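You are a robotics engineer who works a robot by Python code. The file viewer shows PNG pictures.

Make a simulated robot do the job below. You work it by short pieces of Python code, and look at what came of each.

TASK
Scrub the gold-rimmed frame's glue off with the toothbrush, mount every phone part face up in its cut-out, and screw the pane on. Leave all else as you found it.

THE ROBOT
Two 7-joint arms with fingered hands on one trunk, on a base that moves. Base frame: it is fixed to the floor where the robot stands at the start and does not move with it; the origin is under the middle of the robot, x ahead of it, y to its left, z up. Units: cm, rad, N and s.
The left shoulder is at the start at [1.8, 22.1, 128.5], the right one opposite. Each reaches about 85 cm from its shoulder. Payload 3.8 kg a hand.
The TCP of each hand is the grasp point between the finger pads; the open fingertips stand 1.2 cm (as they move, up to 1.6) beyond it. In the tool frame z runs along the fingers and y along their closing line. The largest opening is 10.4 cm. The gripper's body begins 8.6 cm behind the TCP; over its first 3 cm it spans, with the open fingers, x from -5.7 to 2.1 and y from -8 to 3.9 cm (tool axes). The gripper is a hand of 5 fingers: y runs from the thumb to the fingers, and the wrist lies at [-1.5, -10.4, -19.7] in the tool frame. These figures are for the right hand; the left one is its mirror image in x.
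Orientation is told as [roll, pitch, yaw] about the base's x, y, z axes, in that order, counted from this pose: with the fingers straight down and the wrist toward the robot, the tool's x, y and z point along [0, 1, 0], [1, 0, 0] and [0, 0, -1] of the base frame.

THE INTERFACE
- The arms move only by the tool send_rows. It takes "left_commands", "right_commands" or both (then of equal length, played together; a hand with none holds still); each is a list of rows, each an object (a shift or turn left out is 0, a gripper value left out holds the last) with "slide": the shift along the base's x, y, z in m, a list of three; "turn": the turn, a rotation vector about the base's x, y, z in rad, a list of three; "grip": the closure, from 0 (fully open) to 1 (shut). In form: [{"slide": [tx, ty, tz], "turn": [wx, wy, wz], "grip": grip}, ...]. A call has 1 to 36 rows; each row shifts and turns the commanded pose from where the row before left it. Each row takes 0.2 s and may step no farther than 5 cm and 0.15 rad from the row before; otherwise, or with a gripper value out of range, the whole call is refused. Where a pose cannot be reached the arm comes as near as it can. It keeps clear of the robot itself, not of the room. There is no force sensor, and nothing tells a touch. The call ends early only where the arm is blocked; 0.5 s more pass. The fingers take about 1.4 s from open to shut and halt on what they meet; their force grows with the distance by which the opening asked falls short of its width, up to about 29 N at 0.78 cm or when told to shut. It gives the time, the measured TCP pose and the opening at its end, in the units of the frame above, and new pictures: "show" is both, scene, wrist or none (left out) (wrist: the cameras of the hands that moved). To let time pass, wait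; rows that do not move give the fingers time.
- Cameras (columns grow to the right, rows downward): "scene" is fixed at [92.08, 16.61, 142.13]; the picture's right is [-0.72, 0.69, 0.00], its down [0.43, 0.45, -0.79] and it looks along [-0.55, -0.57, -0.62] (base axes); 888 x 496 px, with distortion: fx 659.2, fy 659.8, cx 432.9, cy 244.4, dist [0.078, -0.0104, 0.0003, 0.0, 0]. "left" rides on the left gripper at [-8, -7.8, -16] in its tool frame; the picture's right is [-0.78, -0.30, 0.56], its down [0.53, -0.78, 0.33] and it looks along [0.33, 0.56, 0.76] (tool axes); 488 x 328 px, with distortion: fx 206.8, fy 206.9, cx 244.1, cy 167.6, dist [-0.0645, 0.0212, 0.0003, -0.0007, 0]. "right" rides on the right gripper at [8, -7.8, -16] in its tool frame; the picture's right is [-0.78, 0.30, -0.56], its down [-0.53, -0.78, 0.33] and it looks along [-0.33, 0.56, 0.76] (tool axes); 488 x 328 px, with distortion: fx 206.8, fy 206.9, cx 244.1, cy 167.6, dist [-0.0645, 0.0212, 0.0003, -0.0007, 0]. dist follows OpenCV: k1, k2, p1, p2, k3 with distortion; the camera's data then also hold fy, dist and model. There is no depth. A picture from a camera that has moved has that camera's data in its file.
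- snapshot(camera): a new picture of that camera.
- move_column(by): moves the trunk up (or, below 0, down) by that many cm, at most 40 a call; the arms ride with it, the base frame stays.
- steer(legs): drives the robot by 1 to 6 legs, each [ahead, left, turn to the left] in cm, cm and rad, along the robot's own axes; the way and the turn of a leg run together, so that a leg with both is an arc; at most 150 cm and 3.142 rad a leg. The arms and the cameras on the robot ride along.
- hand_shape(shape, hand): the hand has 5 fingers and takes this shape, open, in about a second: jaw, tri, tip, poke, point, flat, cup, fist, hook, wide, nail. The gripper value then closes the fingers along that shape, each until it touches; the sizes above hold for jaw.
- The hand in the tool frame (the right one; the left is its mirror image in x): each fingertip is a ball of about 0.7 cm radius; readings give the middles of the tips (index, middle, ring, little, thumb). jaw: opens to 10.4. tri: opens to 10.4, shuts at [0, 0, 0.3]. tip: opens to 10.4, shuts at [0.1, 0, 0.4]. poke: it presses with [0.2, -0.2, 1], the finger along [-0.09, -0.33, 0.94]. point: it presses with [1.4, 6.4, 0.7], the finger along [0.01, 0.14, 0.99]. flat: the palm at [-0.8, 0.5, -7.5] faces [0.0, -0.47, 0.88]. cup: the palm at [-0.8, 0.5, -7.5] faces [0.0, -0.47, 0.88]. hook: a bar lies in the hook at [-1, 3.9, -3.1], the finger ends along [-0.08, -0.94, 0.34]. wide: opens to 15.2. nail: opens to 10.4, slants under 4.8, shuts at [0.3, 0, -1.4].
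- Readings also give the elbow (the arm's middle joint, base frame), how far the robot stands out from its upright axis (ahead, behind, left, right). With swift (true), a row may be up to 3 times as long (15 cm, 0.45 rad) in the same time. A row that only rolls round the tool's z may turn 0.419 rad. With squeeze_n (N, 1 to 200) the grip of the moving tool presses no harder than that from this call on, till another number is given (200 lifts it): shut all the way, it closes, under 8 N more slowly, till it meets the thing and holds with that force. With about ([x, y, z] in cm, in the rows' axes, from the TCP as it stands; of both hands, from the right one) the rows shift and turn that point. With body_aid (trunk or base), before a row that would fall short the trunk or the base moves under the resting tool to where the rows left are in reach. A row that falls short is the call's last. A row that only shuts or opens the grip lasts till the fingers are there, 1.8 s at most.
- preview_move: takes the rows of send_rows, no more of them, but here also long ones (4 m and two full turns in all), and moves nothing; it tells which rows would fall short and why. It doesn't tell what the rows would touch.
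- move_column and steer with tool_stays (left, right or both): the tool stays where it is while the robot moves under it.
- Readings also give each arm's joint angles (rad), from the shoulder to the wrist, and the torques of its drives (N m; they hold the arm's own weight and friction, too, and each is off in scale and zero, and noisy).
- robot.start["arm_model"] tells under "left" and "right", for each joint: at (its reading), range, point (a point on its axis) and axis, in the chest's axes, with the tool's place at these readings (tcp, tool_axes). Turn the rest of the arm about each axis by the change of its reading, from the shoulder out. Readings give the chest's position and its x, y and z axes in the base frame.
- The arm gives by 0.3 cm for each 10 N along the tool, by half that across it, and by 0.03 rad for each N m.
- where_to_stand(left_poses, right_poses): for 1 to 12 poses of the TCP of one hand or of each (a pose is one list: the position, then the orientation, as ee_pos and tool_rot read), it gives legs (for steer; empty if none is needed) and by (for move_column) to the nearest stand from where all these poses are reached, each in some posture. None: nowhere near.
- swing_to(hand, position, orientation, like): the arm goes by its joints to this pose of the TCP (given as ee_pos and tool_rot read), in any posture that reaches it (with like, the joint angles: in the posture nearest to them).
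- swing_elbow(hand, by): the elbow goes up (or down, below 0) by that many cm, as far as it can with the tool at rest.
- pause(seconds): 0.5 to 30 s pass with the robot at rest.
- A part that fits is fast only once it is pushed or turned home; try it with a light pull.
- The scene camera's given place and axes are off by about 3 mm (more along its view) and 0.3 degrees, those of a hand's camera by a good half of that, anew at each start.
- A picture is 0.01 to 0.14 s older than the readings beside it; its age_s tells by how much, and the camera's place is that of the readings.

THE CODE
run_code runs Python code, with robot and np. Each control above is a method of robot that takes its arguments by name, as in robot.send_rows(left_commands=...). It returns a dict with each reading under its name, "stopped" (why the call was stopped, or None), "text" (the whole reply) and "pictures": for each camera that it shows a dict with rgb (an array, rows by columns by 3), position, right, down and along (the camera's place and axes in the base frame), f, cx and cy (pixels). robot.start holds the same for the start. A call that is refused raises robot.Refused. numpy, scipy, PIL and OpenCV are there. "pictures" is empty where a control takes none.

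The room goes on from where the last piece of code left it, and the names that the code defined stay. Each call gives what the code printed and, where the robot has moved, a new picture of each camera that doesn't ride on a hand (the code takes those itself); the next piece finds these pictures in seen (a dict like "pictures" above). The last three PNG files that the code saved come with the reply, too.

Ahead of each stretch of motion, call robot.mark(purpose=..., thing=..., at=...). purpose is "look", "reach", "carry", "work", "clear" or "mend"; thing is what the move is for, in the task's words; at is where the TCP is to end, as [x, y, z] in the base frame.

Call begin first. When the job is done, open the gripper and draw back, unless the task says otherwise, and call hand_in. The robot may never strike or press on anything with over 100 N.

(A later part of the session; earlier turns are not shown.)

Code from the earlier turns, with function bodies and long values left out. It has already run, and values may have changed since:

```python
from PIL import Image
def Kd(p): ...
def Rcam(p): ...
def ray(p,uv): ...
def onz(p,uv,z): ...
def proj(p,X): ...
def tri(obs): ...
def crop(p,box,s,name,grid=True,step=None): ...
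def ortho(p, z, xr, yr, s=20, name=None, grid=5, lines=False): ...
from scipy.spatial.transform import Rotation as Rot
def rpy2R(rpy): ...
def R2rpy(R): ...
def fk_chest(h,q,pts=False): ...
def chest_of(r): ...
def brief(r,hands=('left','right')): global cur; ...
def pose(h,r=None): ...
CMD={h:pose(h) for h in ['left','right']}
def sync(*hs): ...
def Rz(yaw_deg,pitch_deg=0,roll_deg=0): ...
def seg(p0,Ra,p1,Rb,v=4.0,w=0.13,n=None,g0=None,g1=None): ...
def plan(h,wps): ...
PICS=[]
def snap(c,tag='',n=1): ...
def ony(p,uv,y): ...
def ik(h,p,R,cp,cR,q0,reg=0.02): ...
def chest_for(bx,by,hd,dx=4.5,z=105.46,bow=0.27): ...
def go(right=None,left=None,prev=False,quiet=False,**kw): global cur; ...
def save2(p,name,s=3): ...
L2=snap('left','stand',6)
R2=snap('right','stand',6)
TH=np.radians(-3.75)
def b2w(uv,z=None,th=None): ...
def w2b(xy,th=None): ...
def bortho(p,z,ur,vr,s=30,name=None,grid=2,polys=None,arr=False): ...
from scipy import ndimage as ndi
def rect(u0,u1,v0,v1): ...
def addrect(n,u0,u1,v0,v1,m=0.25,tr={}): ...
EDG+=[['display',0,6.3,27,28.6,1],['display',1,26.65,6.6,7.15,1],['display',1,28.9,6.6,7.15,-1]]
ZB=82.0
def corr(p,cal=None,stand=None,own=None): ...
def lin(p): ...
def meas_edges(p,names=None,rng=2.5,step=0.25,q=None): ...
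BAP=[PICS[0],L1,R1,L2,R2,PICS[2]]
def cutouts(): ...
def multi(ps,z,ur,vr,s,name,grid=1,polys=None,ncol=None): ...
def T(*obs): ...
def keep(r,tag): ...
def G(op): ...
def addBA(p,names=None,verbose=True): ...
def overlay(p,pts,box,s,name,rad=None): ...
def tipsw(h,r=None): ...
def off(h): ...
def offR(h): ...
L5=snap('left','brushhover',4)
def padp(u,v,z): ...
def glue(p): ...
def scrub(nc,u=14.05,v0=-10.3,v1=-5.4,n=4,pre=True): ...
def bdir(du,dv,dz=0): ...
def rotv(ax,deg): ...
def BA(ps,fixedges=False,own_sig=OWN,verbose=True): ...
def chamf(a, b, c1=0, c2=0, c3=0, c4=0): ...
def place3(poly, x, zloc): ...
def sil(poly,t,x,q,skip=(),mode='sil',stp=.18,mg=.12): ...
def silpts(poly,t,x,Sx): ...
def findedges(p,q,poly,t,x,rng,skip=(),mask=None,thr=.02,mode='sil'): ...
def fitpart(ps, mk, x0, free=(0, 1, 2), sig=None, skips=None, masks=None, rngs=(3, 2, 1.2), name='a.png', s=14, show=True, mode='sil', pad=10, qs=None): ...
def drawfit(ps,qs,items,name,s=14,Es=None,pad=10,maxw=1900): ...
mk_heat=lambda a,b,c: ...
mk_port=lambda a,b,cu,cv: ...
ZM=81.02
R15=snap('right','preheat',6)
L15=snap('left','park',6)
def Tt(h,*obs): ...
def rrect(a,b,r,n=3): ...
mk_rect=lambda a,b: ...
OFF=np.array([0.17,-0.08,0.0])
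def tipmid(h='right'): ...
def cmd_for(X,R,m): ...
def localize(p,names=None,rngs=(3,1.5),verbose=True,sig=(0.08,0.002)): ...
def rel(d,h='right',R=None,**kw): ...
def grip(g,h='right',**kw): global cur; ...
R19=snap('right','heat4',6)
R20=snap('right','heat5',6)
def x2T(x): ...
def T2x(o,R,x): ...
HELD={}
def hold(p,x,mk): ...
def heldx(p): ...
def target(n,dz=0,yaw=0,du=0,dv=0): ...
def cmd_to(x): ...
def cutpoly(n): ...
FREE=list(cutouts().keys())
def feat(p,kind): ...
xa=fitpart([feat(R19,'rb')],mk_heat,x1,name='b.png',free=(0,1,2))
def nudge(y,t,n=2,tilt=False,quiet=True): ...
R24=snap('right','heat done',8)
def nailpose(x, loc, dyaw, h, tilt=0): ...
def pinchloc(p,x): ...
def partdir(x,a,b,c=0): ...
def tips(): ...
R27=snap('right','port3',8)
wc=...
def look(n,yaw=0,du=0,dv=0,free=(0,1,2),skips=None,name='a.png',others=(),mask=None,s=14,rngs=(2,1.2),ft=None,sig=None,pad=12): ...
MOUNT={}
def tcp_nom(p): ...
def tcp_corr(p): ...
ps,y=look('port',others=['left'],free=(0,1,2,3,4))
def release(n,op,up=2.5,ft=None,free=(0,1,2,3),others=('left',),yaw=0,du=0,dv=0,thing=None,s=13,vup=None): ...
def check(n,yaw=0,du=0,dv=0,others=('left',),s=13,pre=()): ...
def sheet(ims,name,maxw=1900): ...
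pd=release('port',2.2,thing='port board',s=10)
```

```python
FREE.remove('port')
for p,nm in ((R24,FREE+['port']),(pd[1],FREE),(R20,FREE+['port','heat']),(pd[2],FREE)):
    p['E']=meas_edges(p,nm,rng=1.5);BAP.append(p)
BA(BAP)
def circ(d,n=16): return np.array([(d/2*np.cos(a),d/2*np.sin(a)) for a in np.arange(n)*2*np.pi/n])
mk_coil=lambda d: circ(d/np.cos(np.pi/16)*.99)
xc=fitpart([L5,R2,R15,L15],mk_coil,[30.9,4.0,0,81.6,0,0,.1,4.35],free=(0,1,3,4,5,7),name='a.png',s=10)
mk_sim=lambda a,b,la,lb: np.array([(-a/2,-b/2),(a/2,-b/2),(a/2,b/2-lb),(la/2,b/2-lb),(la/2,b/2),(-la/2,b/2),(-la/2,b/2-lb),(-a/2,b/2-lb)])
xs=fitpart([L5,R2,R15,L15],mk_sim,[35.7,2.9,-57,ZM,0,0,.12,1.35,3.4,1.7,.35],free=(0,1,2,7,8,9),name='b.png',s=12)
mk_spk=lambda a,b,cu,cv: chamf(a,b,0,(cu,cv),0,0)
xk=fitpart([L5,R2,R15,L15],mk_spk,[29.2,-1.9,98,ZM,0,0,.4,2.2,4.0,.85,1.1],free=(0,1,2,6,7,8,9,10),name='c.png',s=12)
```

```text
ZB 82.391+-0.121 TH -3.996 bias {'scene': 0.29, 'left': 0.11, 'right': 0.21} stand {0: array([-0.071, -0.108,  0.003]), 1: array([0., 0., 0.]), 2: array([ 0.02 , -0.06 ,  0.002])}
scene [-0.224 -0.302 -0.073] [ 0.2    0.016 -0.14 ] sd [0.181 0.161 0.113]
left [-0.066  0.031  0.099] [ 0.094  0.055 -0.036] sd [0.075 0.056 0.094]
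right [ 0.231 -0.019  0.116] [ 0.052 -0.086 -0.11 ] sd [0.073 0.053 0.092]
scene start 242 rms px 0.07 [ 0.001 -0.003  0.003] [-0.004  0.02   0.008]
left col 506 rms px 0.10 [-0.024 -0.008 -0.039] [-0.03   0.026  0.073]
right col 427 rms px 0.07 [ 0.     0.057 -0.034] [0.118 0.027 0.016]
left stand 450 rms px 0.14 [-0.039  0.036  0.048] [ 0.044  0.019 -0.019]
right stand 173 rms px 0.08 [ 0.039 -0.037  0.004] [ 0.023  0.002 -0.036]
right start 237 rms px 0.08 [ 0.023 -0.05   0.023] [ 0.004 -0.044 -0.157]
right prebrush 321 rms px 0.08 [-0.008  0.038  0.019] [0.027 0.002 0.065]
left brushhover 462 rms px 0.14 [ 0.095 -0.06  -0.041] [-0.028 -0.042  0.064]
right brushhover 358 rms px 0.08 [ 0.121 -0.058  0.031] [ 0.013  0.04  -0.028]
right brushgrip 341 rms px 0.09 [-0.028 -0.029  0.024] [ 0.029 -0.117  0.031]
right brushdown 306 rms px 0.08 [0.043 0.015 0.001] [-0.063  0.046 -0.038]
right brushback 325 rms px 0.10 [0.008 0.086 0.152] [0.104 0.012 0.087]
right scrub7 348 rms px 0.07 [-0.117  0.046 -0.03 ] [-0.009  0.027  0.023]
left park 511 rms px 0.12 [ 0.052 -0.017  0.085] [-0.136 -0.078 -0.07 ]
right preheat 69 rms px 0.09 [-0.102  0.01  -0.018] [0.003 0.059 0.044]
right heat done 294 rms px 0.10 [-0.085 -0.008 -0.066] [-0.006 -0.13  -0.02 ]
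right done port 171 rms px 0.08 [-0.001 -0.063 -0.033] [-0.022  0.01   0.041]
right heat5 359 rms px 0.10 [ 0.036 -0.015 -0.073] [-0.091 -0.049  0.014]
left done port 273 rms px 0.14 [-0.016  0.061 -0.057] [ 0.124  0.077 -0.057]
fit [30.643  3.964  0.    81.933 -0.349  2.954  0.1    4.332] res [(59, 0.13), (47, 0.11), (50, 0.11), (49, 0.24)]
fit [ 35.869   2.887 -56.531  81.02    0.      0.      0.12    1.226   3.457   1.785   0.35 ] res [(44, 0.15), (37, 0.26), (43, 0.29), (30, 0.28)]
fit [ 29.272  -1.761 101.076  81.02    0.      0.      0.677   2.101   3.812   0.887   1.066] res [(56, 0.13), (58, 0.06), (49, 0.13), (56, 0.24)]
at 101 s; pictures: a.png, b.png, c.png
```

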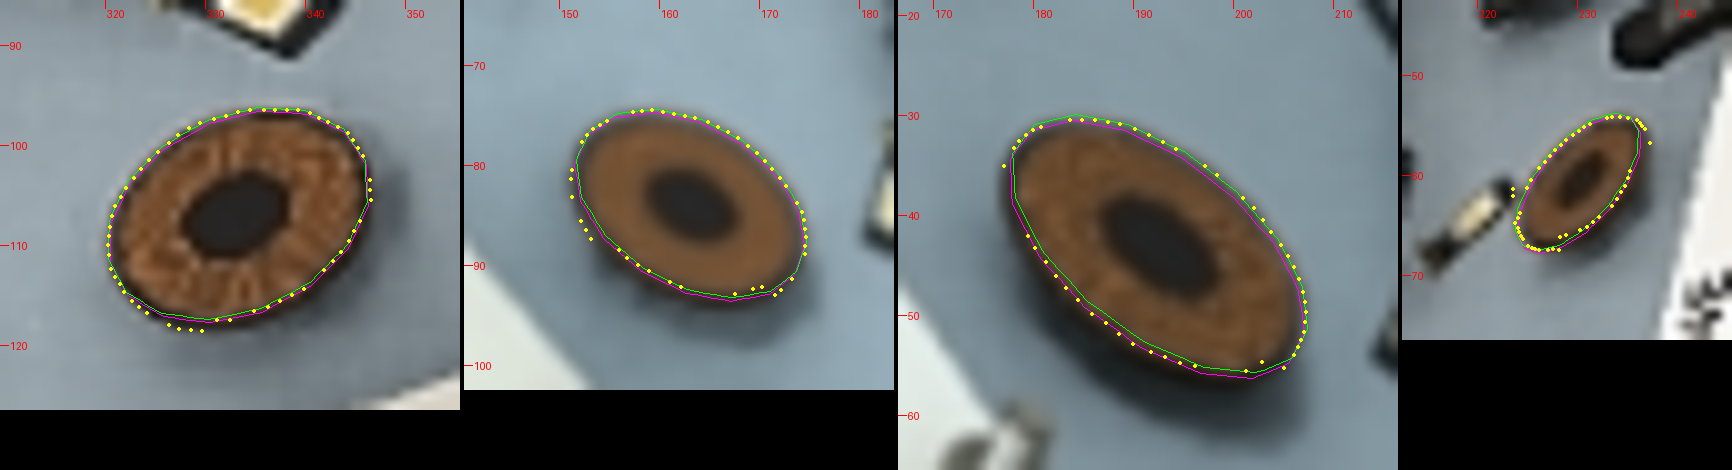

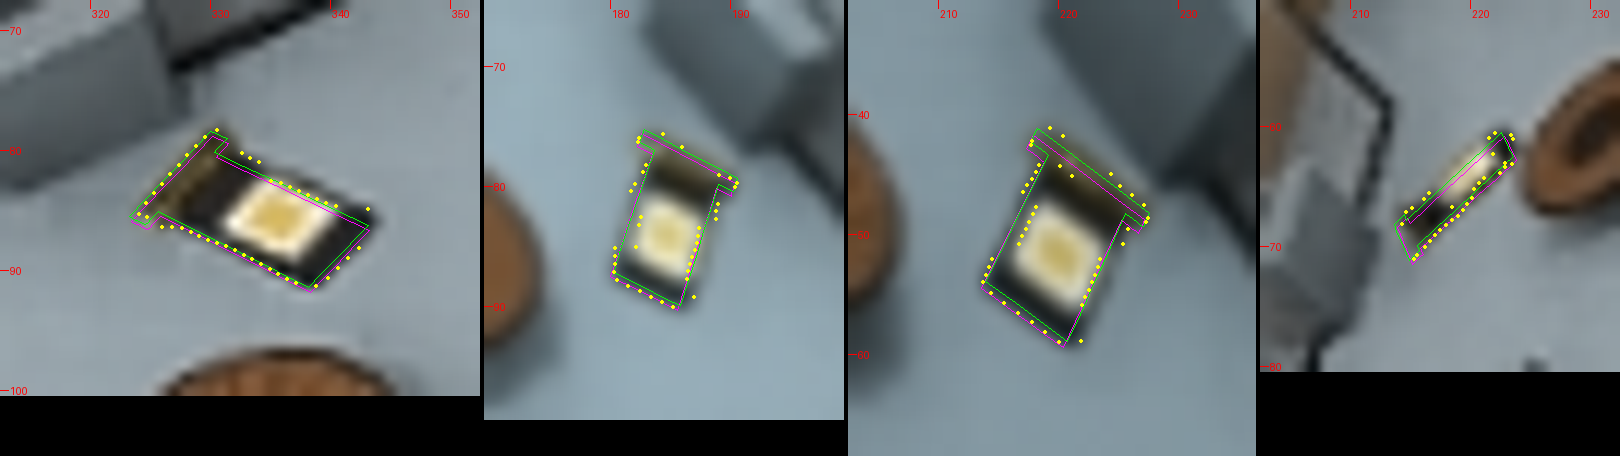

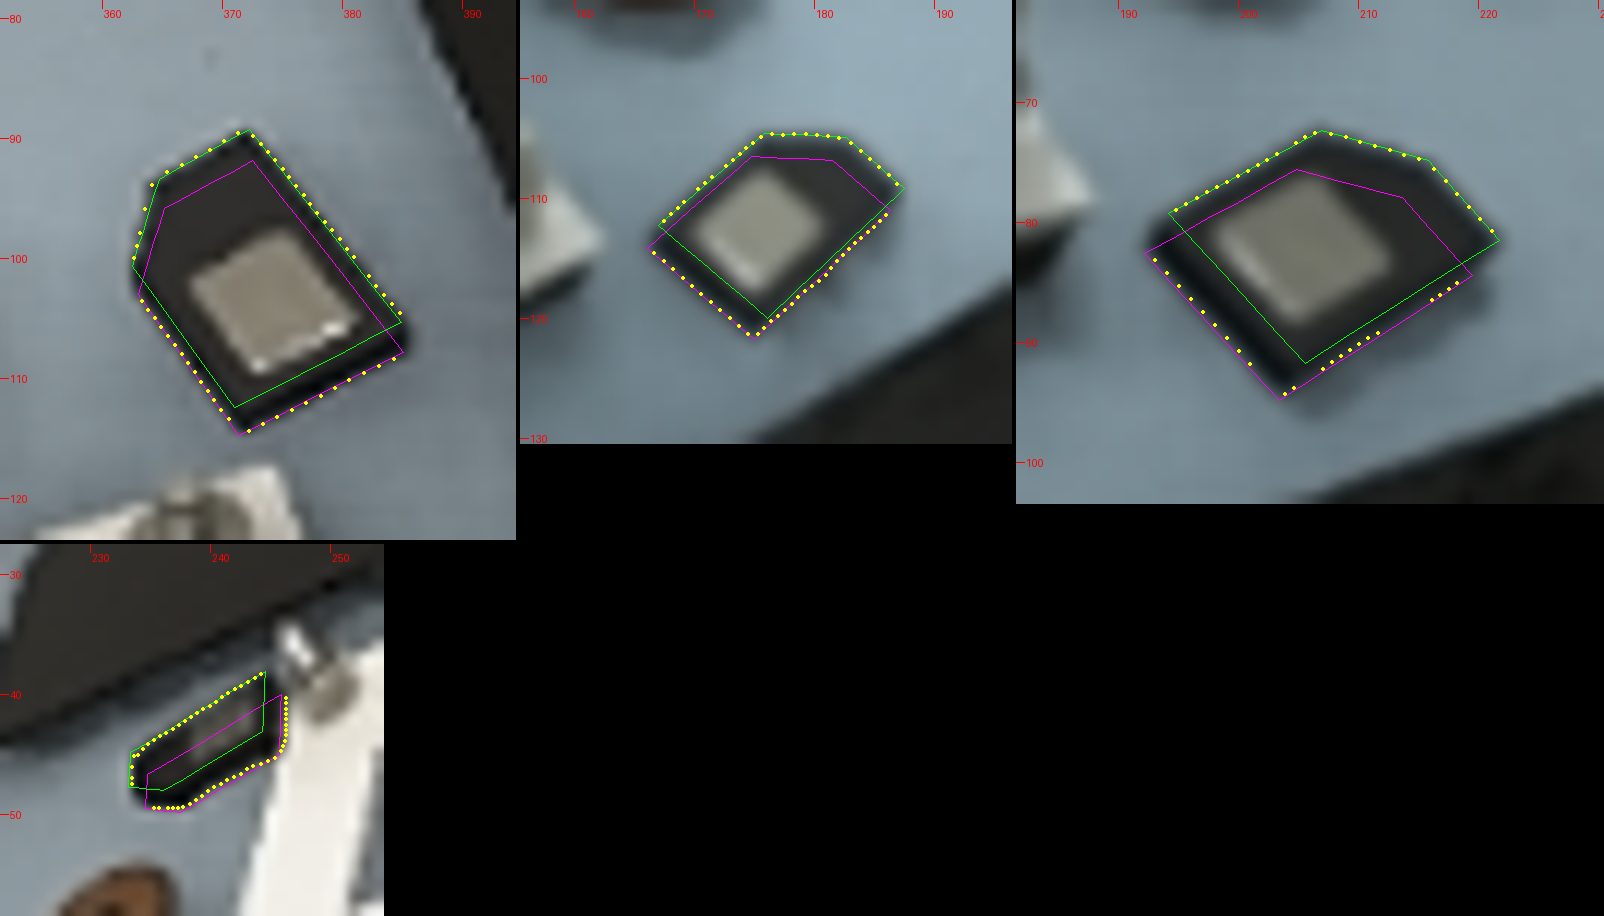

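```python
xk=fitpart([L5,R2,R15,L15],mk_spk,[29.2,-1.8,101,81.3,0,0,.4,2.22,4.0,.9,1.1],free=(0,1,2,3,6),name='c.png',s=8)
xc=fitpart([L5,R2,R15,L15],mk_coil,[30.65,3.96,0,81.9,0,0,.1,4.38],free=(0,1,3,7),show=False)
NAIL=np.array([.15,-.08,-.74])
def nailpose(x,loc,dyaw,h,tilt=0):
    X=place3(np.array([loc],float),x,0)[0][0];X[2]=x[3]+h
    R=Rz(np.degrees(TH)+x[2]+dyaw);R=rotv(R[:,1],tilt)@R
    return X-R@NAIL-OFF,R
def pinchloc(p,x,m=None):
    P,R=tcp_corr(p);o,Rx=x2T(x);return Rx.T@(P+R@(NAIL if m is None else m)-o)
pp,Rp=nailpose(xc,(0,0),90,1.0);print(pp)
robot.mark(purpose='reach',thing='coil',at=list(map(float,pp-[0,0,1.1])))
p,R=CMD['right']
w=[dict(p=p+[2,-1,1.8],n=1),dict(p=pp+[-.5,0,3.4],R=Rp,g0=G(2.2),g=G(4.7),w=.145),dict(p=pp,v=1.5)]
go(right=w,prev=True);go(right=w);tips()
R30=snap('right','coil1',8);localize(R30,FREE)
x1=fitpart([R30],mk_coil,xc,free=(0,1),name='b.png');print(pinchloc(R30,x1))
crop(R30,(0,0,488,328),3.4,'a.png')
```

```text
fit [ 29.234  -1.77  101.942  81.212   0.      0.      0.406   2.22    4.      0.9     1.1  ] res [(63, 0.08), (55, 0.07), (47, 0.1), (55, 0.18)]
fit [30.579  3.949  0.    81.852  0.     0.     0.1    4.409] res [(59, 0.07), (60, 0.09), (48, 0.09), (48, 0.13)]
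[ 87.265 -21.242  82.112]
preview 15 every row is in reach
right fingertips at the last pose, as now bent (base frame): [[87.2, -19.4, 83.4], [88.3, -21.8, 86.7], [89.8, -22.2, 87.6], [90.9, -22.4, 88.2], [87.1, -23.2, 83.5]]
right t 104.8 pos [ 87.52 -21.3   81.88] err [ 0.25 -0.06 -0.23] rpy [-0.2  0.2 86.1] open 4.79 elbow [60.93, -50.42, 102.29] q [1.742, 0.719, -1.487, 1.161, 1.993, -1.134, -0.925] chest [24.53, -19.59, 105.49]
tips [0.11, 2.94, -1.38] [0.08, -3.22, -1.33] gap 6.16
loc right 115 res 0.06 [-0.016  0.046  0.045] [-0.022 -0.027  0.066]
fit [30.595  3.922  0.    81.852  0.     0.     0.1    4.409] res [(52, 0.1)]
[0.024 0.053 0.89 ]
at 105 s; pictures: scene, c.png, b.png, a.png
```

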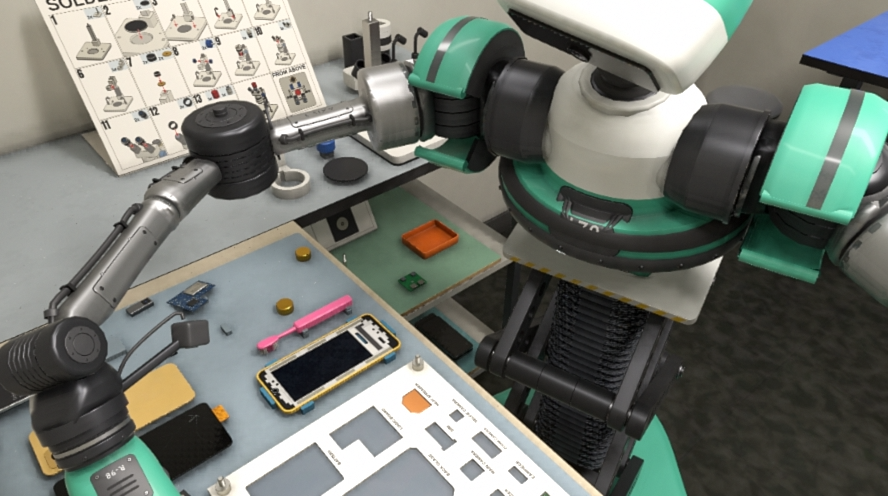

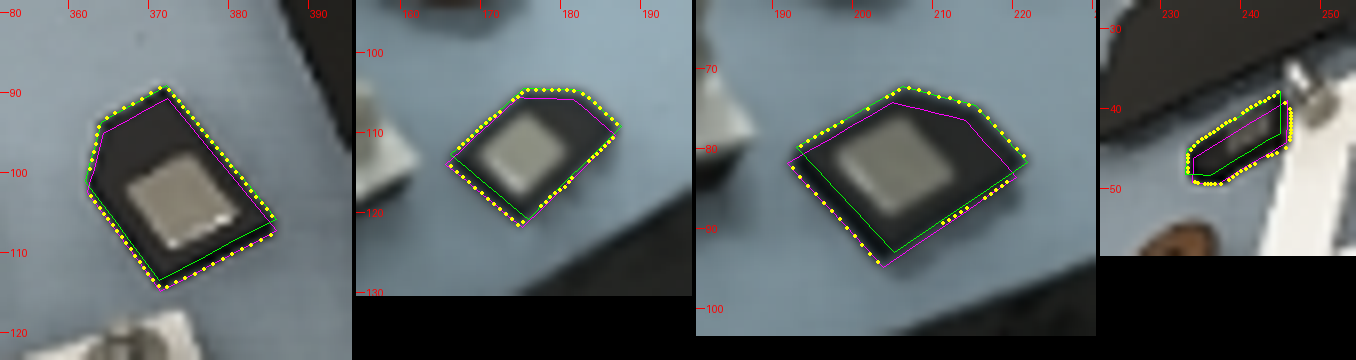

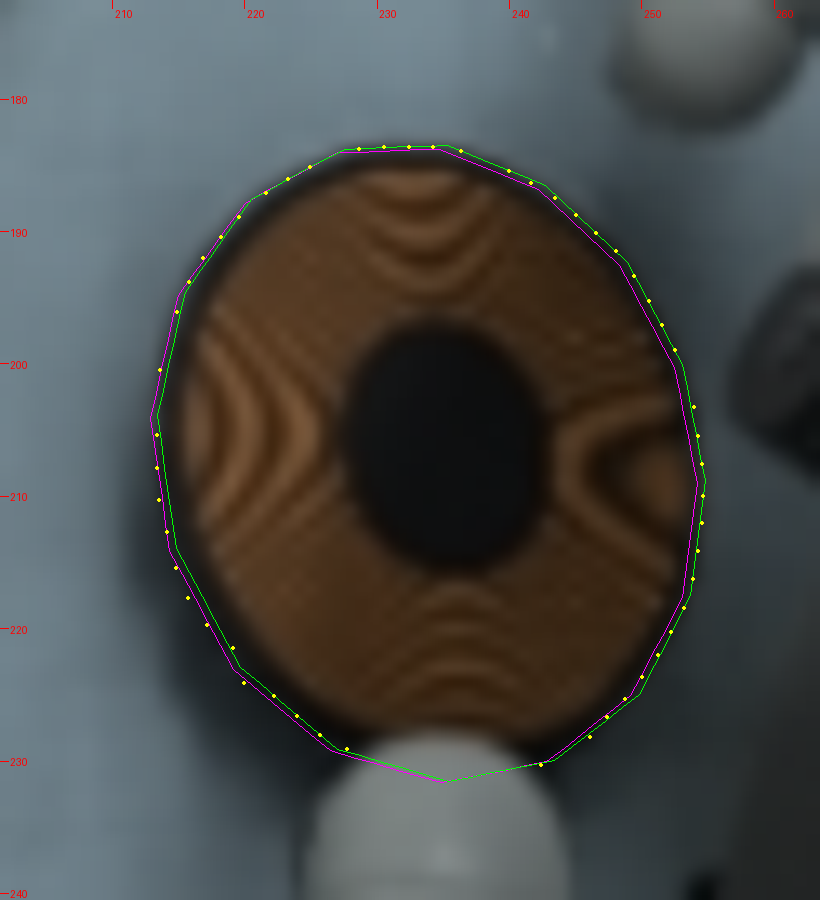

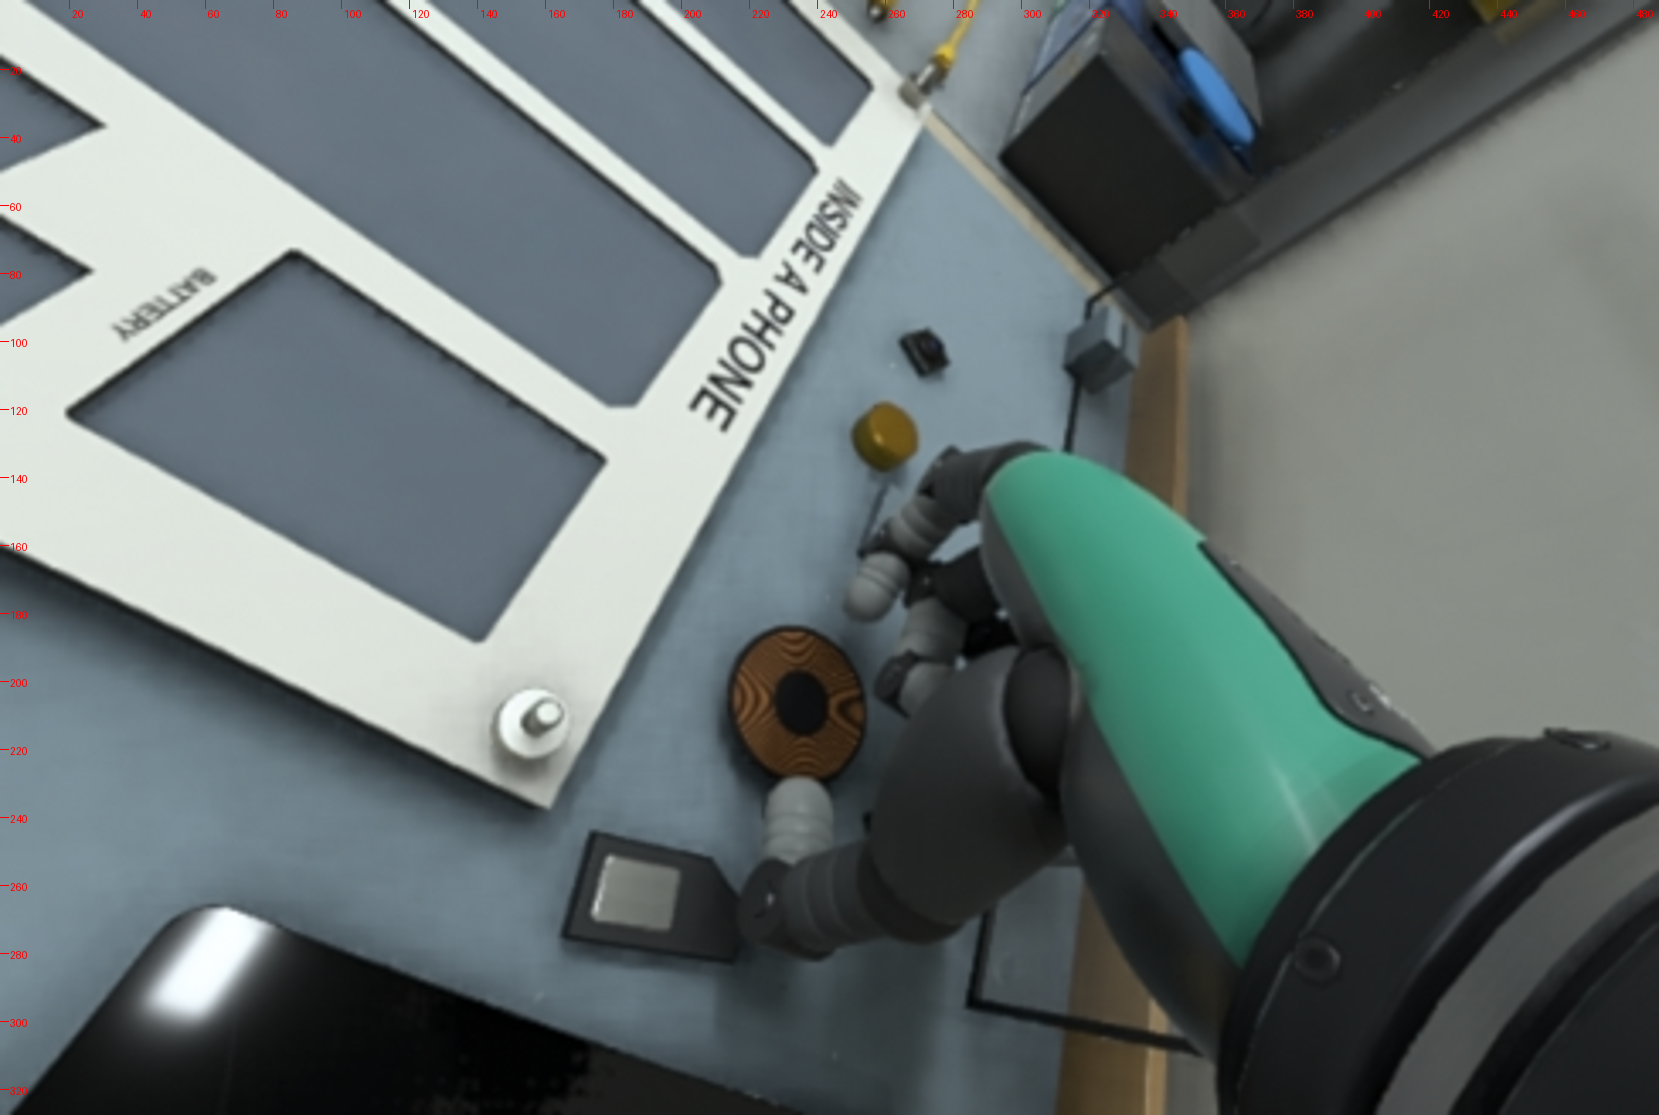

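```python
xc=fitpart([L5,R2,R15,R30,L15],mk_coil,xc,free=(0,1,3,6,7),show=False)
d=pinchloc(R30,xc);print(d)
rel(bdir(-d[0],-d[1]+0.0,-d[2]-0.06),n=3);tips()
grip(1,squeeze_n=5)
R31=snap('right','coil2',8);localize(R31,FREE)
x1=fitpart([R31],mk_coil,xc,free=(0,1),name='b.png',pad=16);print(pinchloc(R31,x1))
```

```text
fit [30.591  3.949  0.    81.793  0.     0.     0.172  4.375] res [(61, 0.08), (60, 0.09), (46, 0.09), (46, 0.11), (55, 0.19)]
[0.027 0.026 0.949]
right t 105.8 pos [ 87.41 -21.47  80.9 ] err [ 0.17 -0.2  -0.2 ] rpy [-0.2  0.2 85.9] open 4.79 elbow [61.06, -50.56, 102.04] q [1.723, 0.719, -1.485, 1.162, 1.988, -1.119, -0.932] chest [24.54, -19.59, 105.49]
tips [0.11, 2.94, -1.38] [0.08, -3.22, -1.33] gap 6.16
grip 107.0 open 3.7 [0.2, 2.5, -1.48] [-0.9, -0.35, -5.1] [0.24, -2.81, -1.48] pos [87.43, -21.29, 81.06] None
loc right 102 res 0.05 [-0.029  0.121  0.027] [-0.011  0.009  0.072]
fit [30.607  3.937  0.    81.793  0.     0.     0.172  4.375] res [(40, 0.12)]
[-0.056  0.025 -0.066]
at 107 s; pictures: scene, b.png
```

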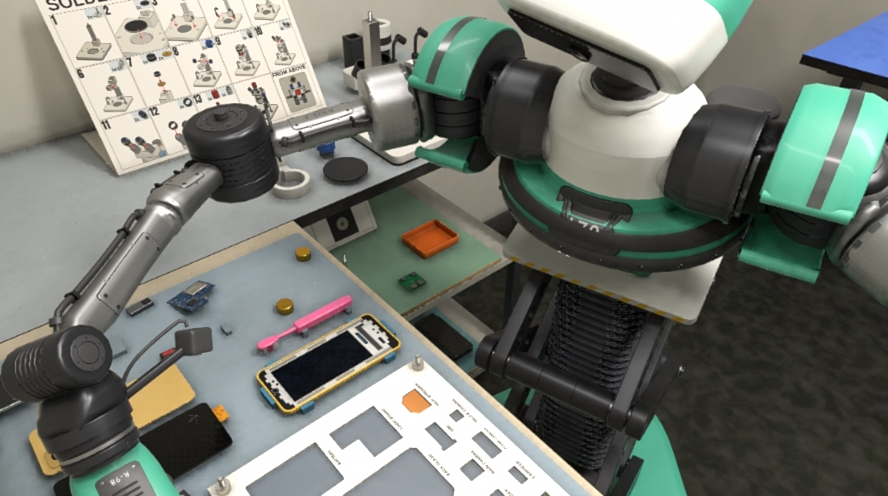

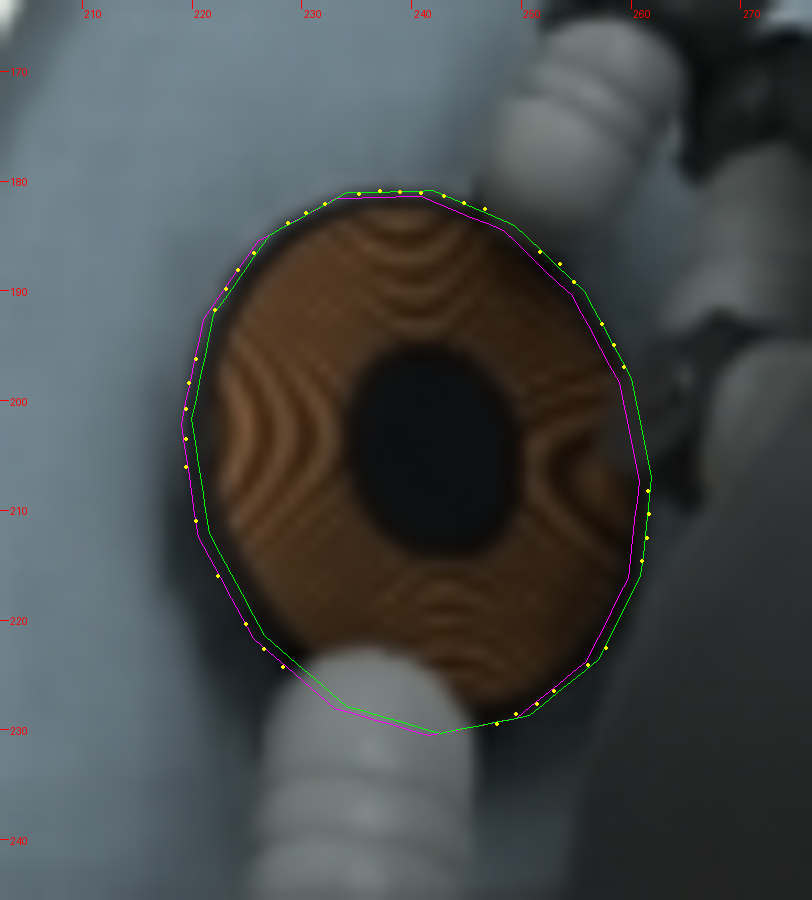

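```python
hold(R31,x1,mk_coil)
pt,Rt=cmd_to(target('coil',0.5));print(pt,np.degrees(R2rpy(Rt)))
robot.mark(purpose='carry',thing='coil',at=list(map(float,pt)))
p,R=CMD['right']
go(right=[dict(p=p+[0,0,.5],n=2),dict(p=p+[0,0,2.1],n=2)]);tips()
R32=snap('right','coil3',8);localize(R32,FREE)
x=heldx(R32);y=fitpart([R32],mk_coil,x,free=(0,1),name='c.png');print(x)
if np.abs(y[:2]-x[:2]).max()<.15:
    p,R=CMD['right']
    wc=[dict(p=p+[-1,1.5,2],n=1),dict(p=pt+[1,-1,2.8],R=Rt),dict(p=pt+[0,0,1],n=1),dict(p=pt,n=2)]
    go(right=wc,prev=True);go(right=wc)
    ps,y=look('coil',others=['left'],free=(0,1,3,4,5))
```

```text
in tool [ 0.094 -0.106 -0.806]
[61.216  6.288 82.085] [-0.158  0.233 85.974]
right t 108.2 pos [ 87.46 -21.39  83.13] err [ 0.22 -0.12 -0.07] rpy [-0.2  0.2 85.9] open 3.68 elbow [61.04, -50.68, 102.6] q [1.751, 0.724, -1.47, 1.169, 1.983, -1.152, -0.909] chest [24.53, -19.59, 105.49]
tips [0.2, 2.5, -1.48] [0.22, -2.75, -1.61] gap 5.25
loc right 133 res 0.05 [-0.088  0.179 -0.014] [-0.074 -0.075  0.129]
fit [30.519  3.862 -0.022 83.765 -0.034 -0.014  0.172  4.375] res [(34, 0.14)]
[30.568  3.929 -0.022 83.765 -0.034 -0.014  0.172  4.375]
preview 13 every row is in reach
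right fingertips at the last pose, as now bent (base frame): [[61.3, 8.7, 83.3], [62.2, 5.8, 87.6], [63.8, 5.4, 88.3], [64.9, 5.3, 88.8], [60.9, 3.5, 83.4]]
right t 111.2 pos [61.36  6.15 81.91] err [ 0.14 -0.14 -0.17] rpy [-0.2  0.2 86.1] open 3.67 elbow [62.86, -37.17, 105.89] q [1.887, 0.251, -1.703, 1.689, 1.45, -0.819, 0.253] chest [24.42, -19.58, 105.61]
loc right 34 res 0.06 [-0.026  0.132  0.021] [-0.004 -0.004  0.062]
loc left 218 res 0.08 [-0.02   0.056 -0.045] [ 0.124  0.1   -0.029]
carried [ 2.643 29.539  0.056 82.594 -0.114 -0.036]
fit [ 2.59  29.494  0.056 82.551 -0.099  0.916  0.172  4.375] res [(46, 0.16), (41, 0.4)]
to go (u,v,yaw,height) [0.138 0.082] -0.06 0.161
at 111 s; pictures: scene, c.png, a.png
```

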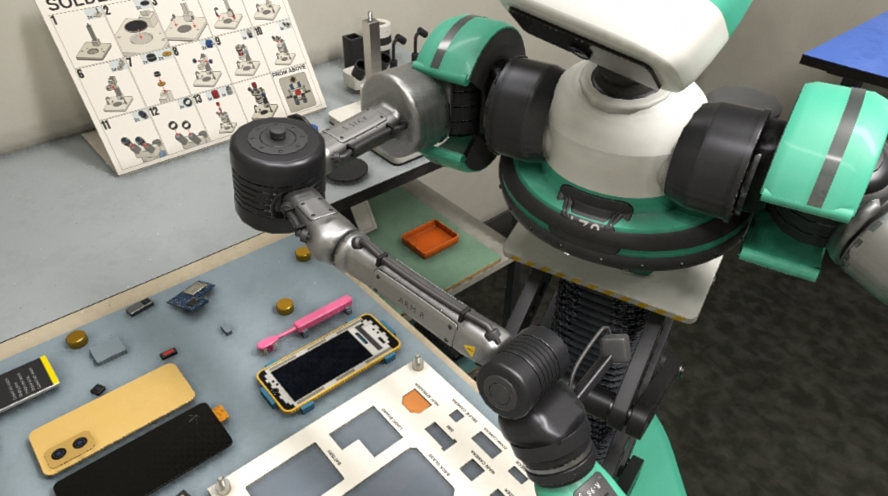

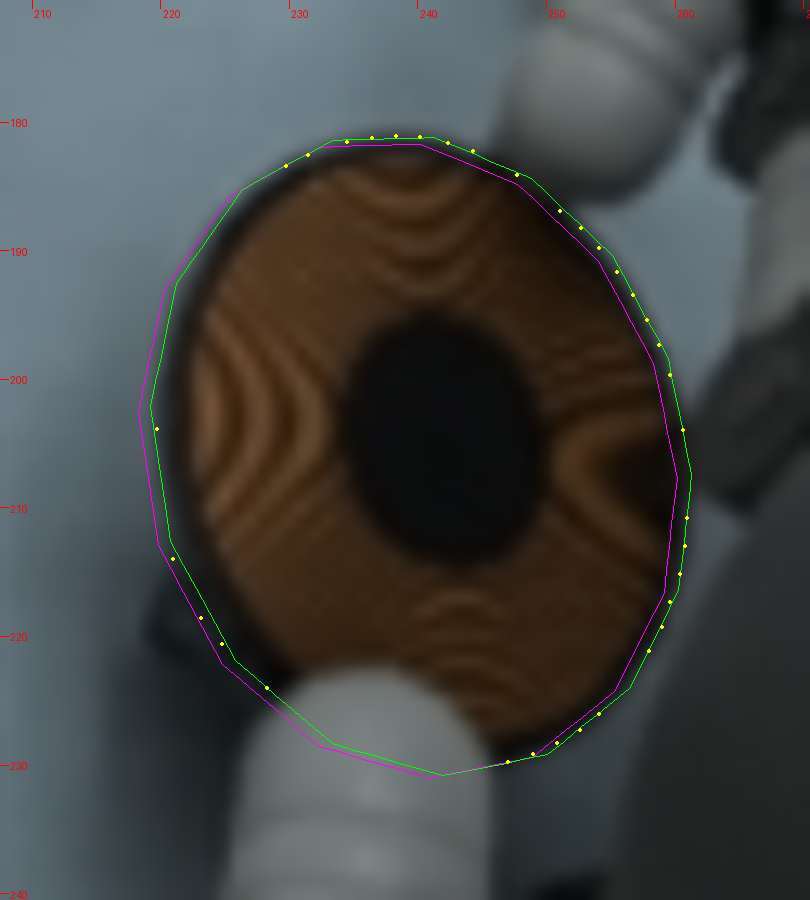

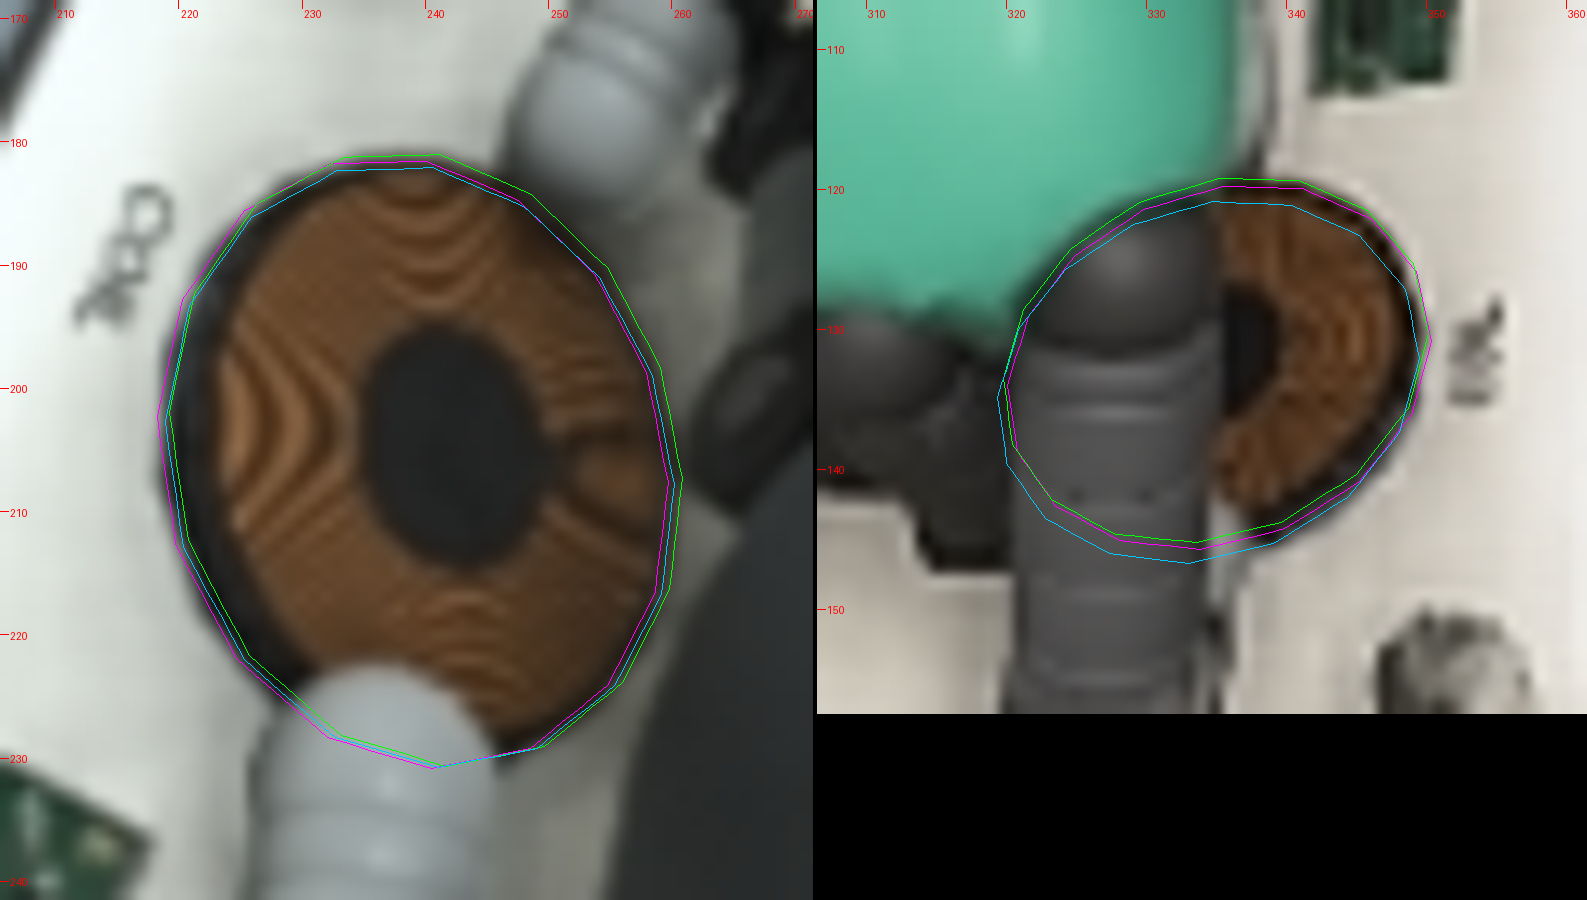

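```python
import inspect
def meas_edges(p,names=None,rng=2.5,step=0.25,q=None):
    q=q or corr(p)
    if 'g' not in p: p['g']=ndi.spline_filter(lin(p),3)
    g=p['g'];H,W=g.shape;out=[]
    ts=np.arange(-rng-2,rng+2.01,.25)
    for k,(n,ax,val,a,b,sg) in enumerate(EDG):
        if names is not None and n not in names and n!='board': continue
        s=np.linspace(a,b,max(2,min(60 if n=='board' else 20,int((b-a)/step)+1)))
        P=np.zeros((len(s),2));P[:,ax]=val;P[:,1-ax]=s
        e=np.zeros(2);e[1-ax]=.05;i=np.zeros(2);i[ax]=.05*sg
        uv=proj(q,b2w(P,ZB));ut=proj(q,b2w(P+e,ZB))-uv;ui=proj(q,b2w(P+i,ZB))-uv
        for j in range(len(s)):
            if not(6<uv[j,0]<W-6 and 6<uv[j,1]<H-6): continue
            t=ut[j]/np.linalg.norm(ut[j]);nn=np.array([-t[1],t[0]]);nn*=np.sign(nn@ui[j]);sc=nn@ui[j]/.05
            if sc<2.5: continue
            pr=np.mean([ndi.map_coordinates(g,((uv[j]+t*w)[None]+ts[:,None]*nn)[:,::-1].T,order=3,prefilter=False) for w in(-.5,0,.5)],0)
            d=pr[:-1]-pr[1:];m=8+np.argmax(d[8:-8])
            hi=pr[max(m-8,0):m-4].mean();lo=pr[m+5:m+9].mean()
            if hi<.62 or (lo<.2 and n!='board') or lo>.68 or hi-lo<.2: continue
            w=np.clip(d[m-5:m+6],0,None)**2;tt=((ts[:-1]+.125)[m-5:m+6]*w).sum()/w.sum()
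            out.append((k,*(uv[j]+tt*nn),sc))
    return np.array(out).reshape(-1,4)
EDG+=[['board',0,-1.2,-.8,34.5,-1],['board',0,26.0,1.5,32,1],['board',1,-1.35,1.5,23,-1],['board',1,34.85,1.5,23,1]]
for p in BAP:
    p['names']=sorted({EDG[int(k)][0] for k in p['E'][:,0]})
for p,nm in ((R30,FREE),(ps[0],[k for k in FREE if k!='coil'])):
    p['names']=nm;BAP.append(p)
for rg in (3,1.5):
    for p in BAP: p['E']=meas_edges(p,p['names'],rng=rg)
    BA(BAP,verbose=rg<2)
print(np.round(cutouts()['board'],2))
localize(R31,FREE);xc=fitpart([L5,R2,R15,R30,L15],mk_coil,xc,free=(0,1,3,7),show=False);x1=fitpart([R31],mk_coil,xc,free=(0,1),show=False);hold(R31,x1,mk_coil)
print(heldx(ps[0]),target('coil'))
```

```text
ZB 82.413+-0.119 TH -4.042 bias {'scene': 0.25, 'left': 0.1, 'right': 0.2} stand {0: array([-0.032, -0.071,  0.003]), 1: array([0., 0., 0.]), 2: array([ 0.001, -0.022,  0.002])}
scene [-0.27  -0.292 -0.059] [ 0.204  0.053 -0.12 ] sd [0.13  0.134 0.103]
left [-0.056 -0.016  0.133] [ 0.072  0.056 -0.01 ] sd [0.073 0.052 0.093]
right [ 0.272 -0.069  0.135] [ 0.022 -0.116 -0.106] sd [0.071 0.049 0.091]
scene start 375 rms px 0.07 [ 0.001 -0.003  0.002] [-0.003  0.02   0.004]
left col 772 rms px 0.11 [-0.041 -0.007 -0.042] [-0.07   0.029  0.047]
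right col 640 rms px 0.09 [-0.007  0.057 -0.041] [0.088 0.059 0.021]
left stand 698 rms px 0.14 [-0.04   0.023  0.052] [ 0.04   0.054 -0.019]
right stand 328 rms px 0.09 [ 0.04  -0.023 -0.03 ] [-0.007  0.018 -0.04 ]
right start 372 rms px 0.10 [ 0.047 -0.05   0.041] [ 0.009  0.025 -0.165]
right prebrush 450 rms px 0.10 [-0.005  0.038  0.029] [0.024 0.001 0.052]
left brushhover 709 rms px 0.14 [ 0.082 -0.044 -0.032] [-0.046  0.011  0.057]
right brushhover 508 rms px 0.08 [ 0.129 -0.076  0.038] [ 0.019  0.049 -0.032]
right brushgrip 485 rms px 0.09 [-0.021 -0.047  0.041] [ 0.028 -0.111  0.025]
right brushdown 441 rms px 0.09 [0.046 0.015 0.022] [-0.086  0.057 -0.059]
right brushback 469 rms px 0.10 [0.006 0.075 0.181] [0.082 0.027 0.066]
right scrub7 485 rms px 0.08 [-0.115  0.025 -0.024] [-0.003  0.032  0.01 ]
left park 798 rms px 0.12 [ 0.058 -0.033  0.07 ] [-0.167 -0.131 -0.057]
right preheat 167 rms px 0.08 [-0.133  0.025 -0.036] [0.023 0.097 0.074]
right heat done 454 rms px 0.10 [-0.066 -0.029 -0.082] [ 0.025 -0.149 -0.003]
right done port 338 rms px 0.14 [-0.001 -0.071 -0.045] [-0.022  0.001  0.043]
right heat5 507 rms px 0.10 [ 0.049 -0.018 -0.085] [-0.067 -0.009  0.013]
left done port 502 rms px 0.13 [-0.012  0.043 -0.054] [ 0.108  0.047 -0.034]
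right coil1 284 rms px 0.08 [-0.046  0.02   0.013] [ 0.059 -0.042  0.035]
right look coil 71 rms px 0.10 [ 0.028  0.082 -0.018] [ 0.032  0.    -0.   ]
[-1.17 25.78 -1.19 34.78]
loc right 265 res 0.06 [-0.058  0.094  0.004] [ 0.08  -0.034  0.04 ]
fit [30.553  3.977  0.    81.82   0.     0.     0.172  4.363] res [(62, 0.1), (54, 0.09), (47, 0.1), (48, 0.1), (48, 0.11)]
fit [30.563  3.968  0.    81.82   0.     0.     0.172  4.363] res [(41, 0.13)]
in tool [ 0.106 -0.069 -0.856]
[ 2.664 29.531  0.025 82.605 -0.173  0.007  0.172  4.363] [ 2.732 29.56   0.    82.413  0.     0.     0.172  4.363]
at 111 s; pictures: none, as the robot has not moved
```

```python
nudge(heldx(ps[0]),target('coil',0.08),n=1)
p=snap('right','look coil',8);localize(p,[k for k in FREE if k!='coil']);print(heldx(p));tips()
pd=release('coil',4.7,s=11)
```

```text
loc right 70 res 0.08 [-0.     0.08  -0.015] [ 0.058 -0.026  0.021]
[ 2.678 29.525  0.03  82.56  -0.12  -0.014  0.172  4.363]
tips [0.07, 2.59, -1.36] [0.1, -2.67, -1.4] gap 5.26
grip 113.2 open 4.81 [0.04, 3.09, -1.34] [-0.82, -0.37, -4.81] [-0.05, -3.19, -1.42] pos [61.4, 6.15, 81.87] None
at 114 s; pictures: scene, b.png
```

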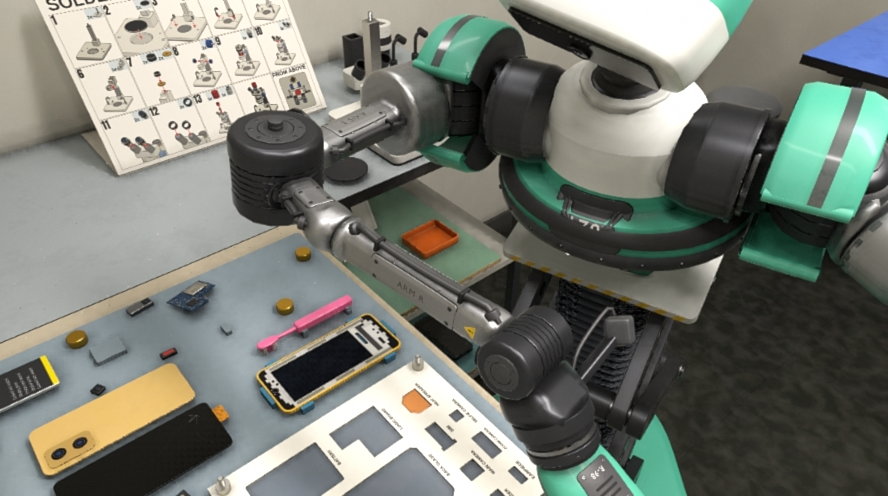

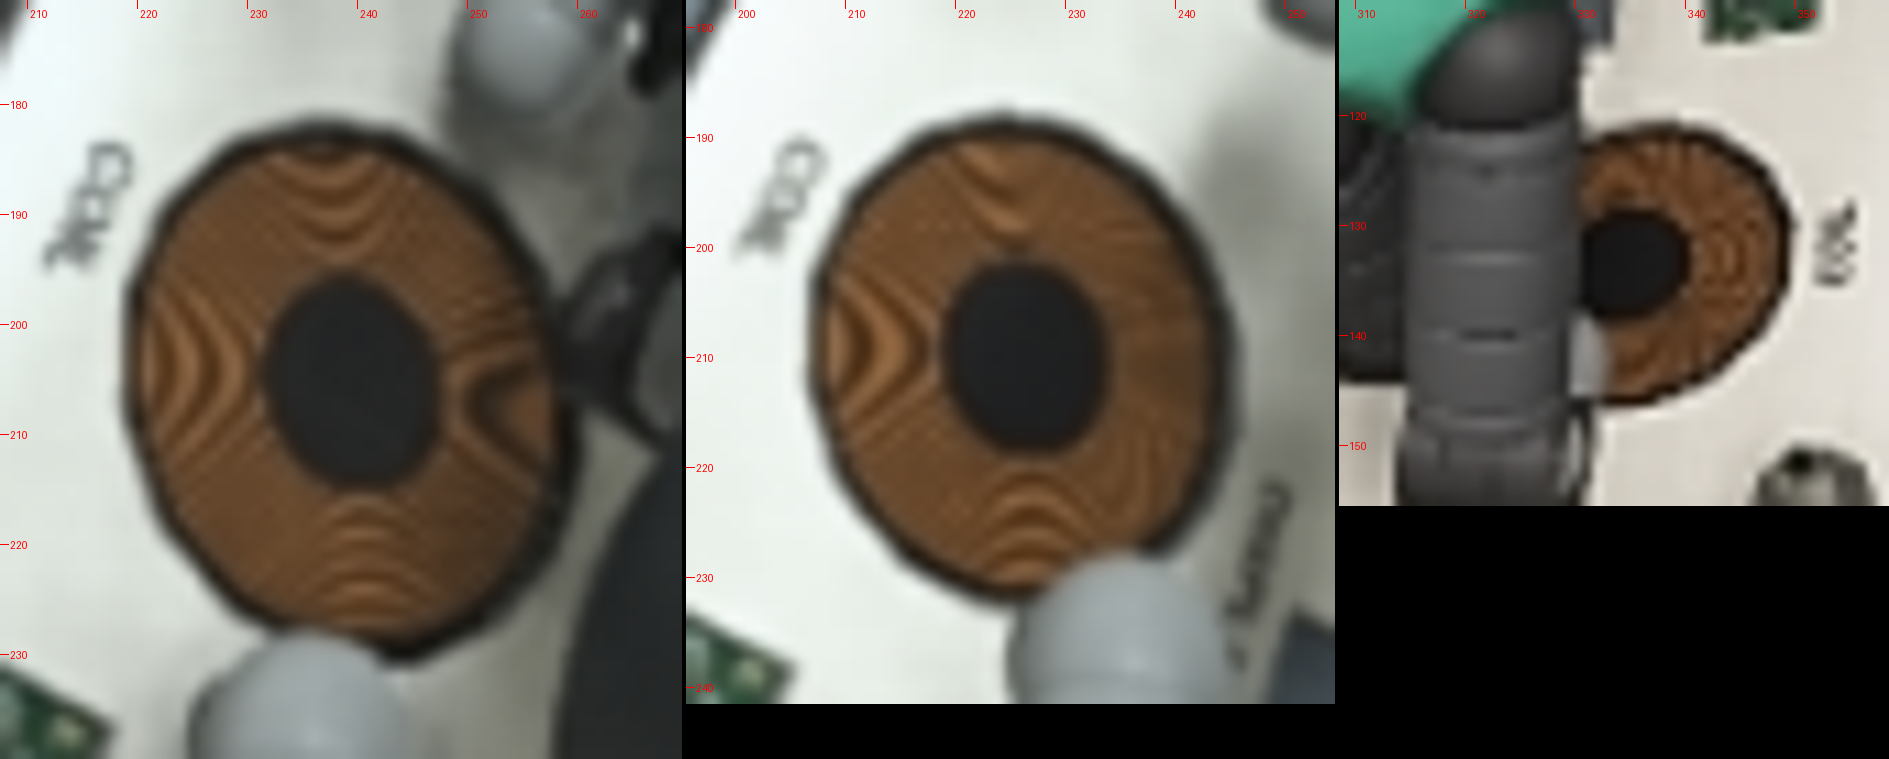

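```python
FREE.remove('coil')
c0=fitpart([feat(q,'rb') for q in (L5,R15,R30,R31)],mk_coil,[30.56,3.97,0,81.99,0,0,0,4.05],free=(0,1,3,7),show=False,mode='top')
c1=fitpart([feat(q,'rb') for q in pd],mk_coil,[2.7,29.55,0,ZB,0,0,0,c0[7]],free=(0,1,3,4,5),name='a.png',mode='top',s=9);print(ZB)
# pane corners
P_PORT=[p for p in PICS if p['tag']=='look port' and p['cam']=='right'][0]
print('bottom right',T((L5,(351,62.3)),(R2,(207.5,91.3)),(R15,(248,66.8)),(R30,(285,294.5))))
print('bottom left',T((L2,(206.8,128.7)),(R30,(319.5,88.5))))
print('top left',T((L2,(101,53)),(L15,(50.5,115))))
ims=[crop(L5,(300,45,370,100),10,'/tmp/_t.bmp'),crop(R30,(270,265,360,328),9,'/tmp/_t.bmp'),crop(L15,(35,95,85,135),12,'/tmp/_t.bmp'),crop(R15,(210,10,270,75),10,'/tmp/_t.bmp'),crop(R30,(300,75,355,125),11,'/tmp/_t.bmp')]
sheet(ims,'b.png')
```

```text
fit [30.552  3.985  0.    81.989  0.     0.     0.     4.094] res [(50, 0.1), (50, 0.09), (48, 0.08), (28, 0.09)]
fit [ 2.742 29.577  0.    82.228 -0.596  1.688  0.     4.094] res [(38, 0.1), (45, 0.09), (22, 0.1)]
82.41319104228873
bottom right (array([ 95.303, -26.979,  81.529]), array([38.973, -1.034]), [0.03, 0.06, 0.04, 0.06])
bottom left (array([98.039,  8.513, 81.23 ]), array([39.201, 34.562]), [0.08, 0.08])
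top left (array([ 98.823,   8.502, 107.947]), array([39.983, 34.606]), [0.05, 0.05])
at 114 s; pictures: a.png, b.png
```

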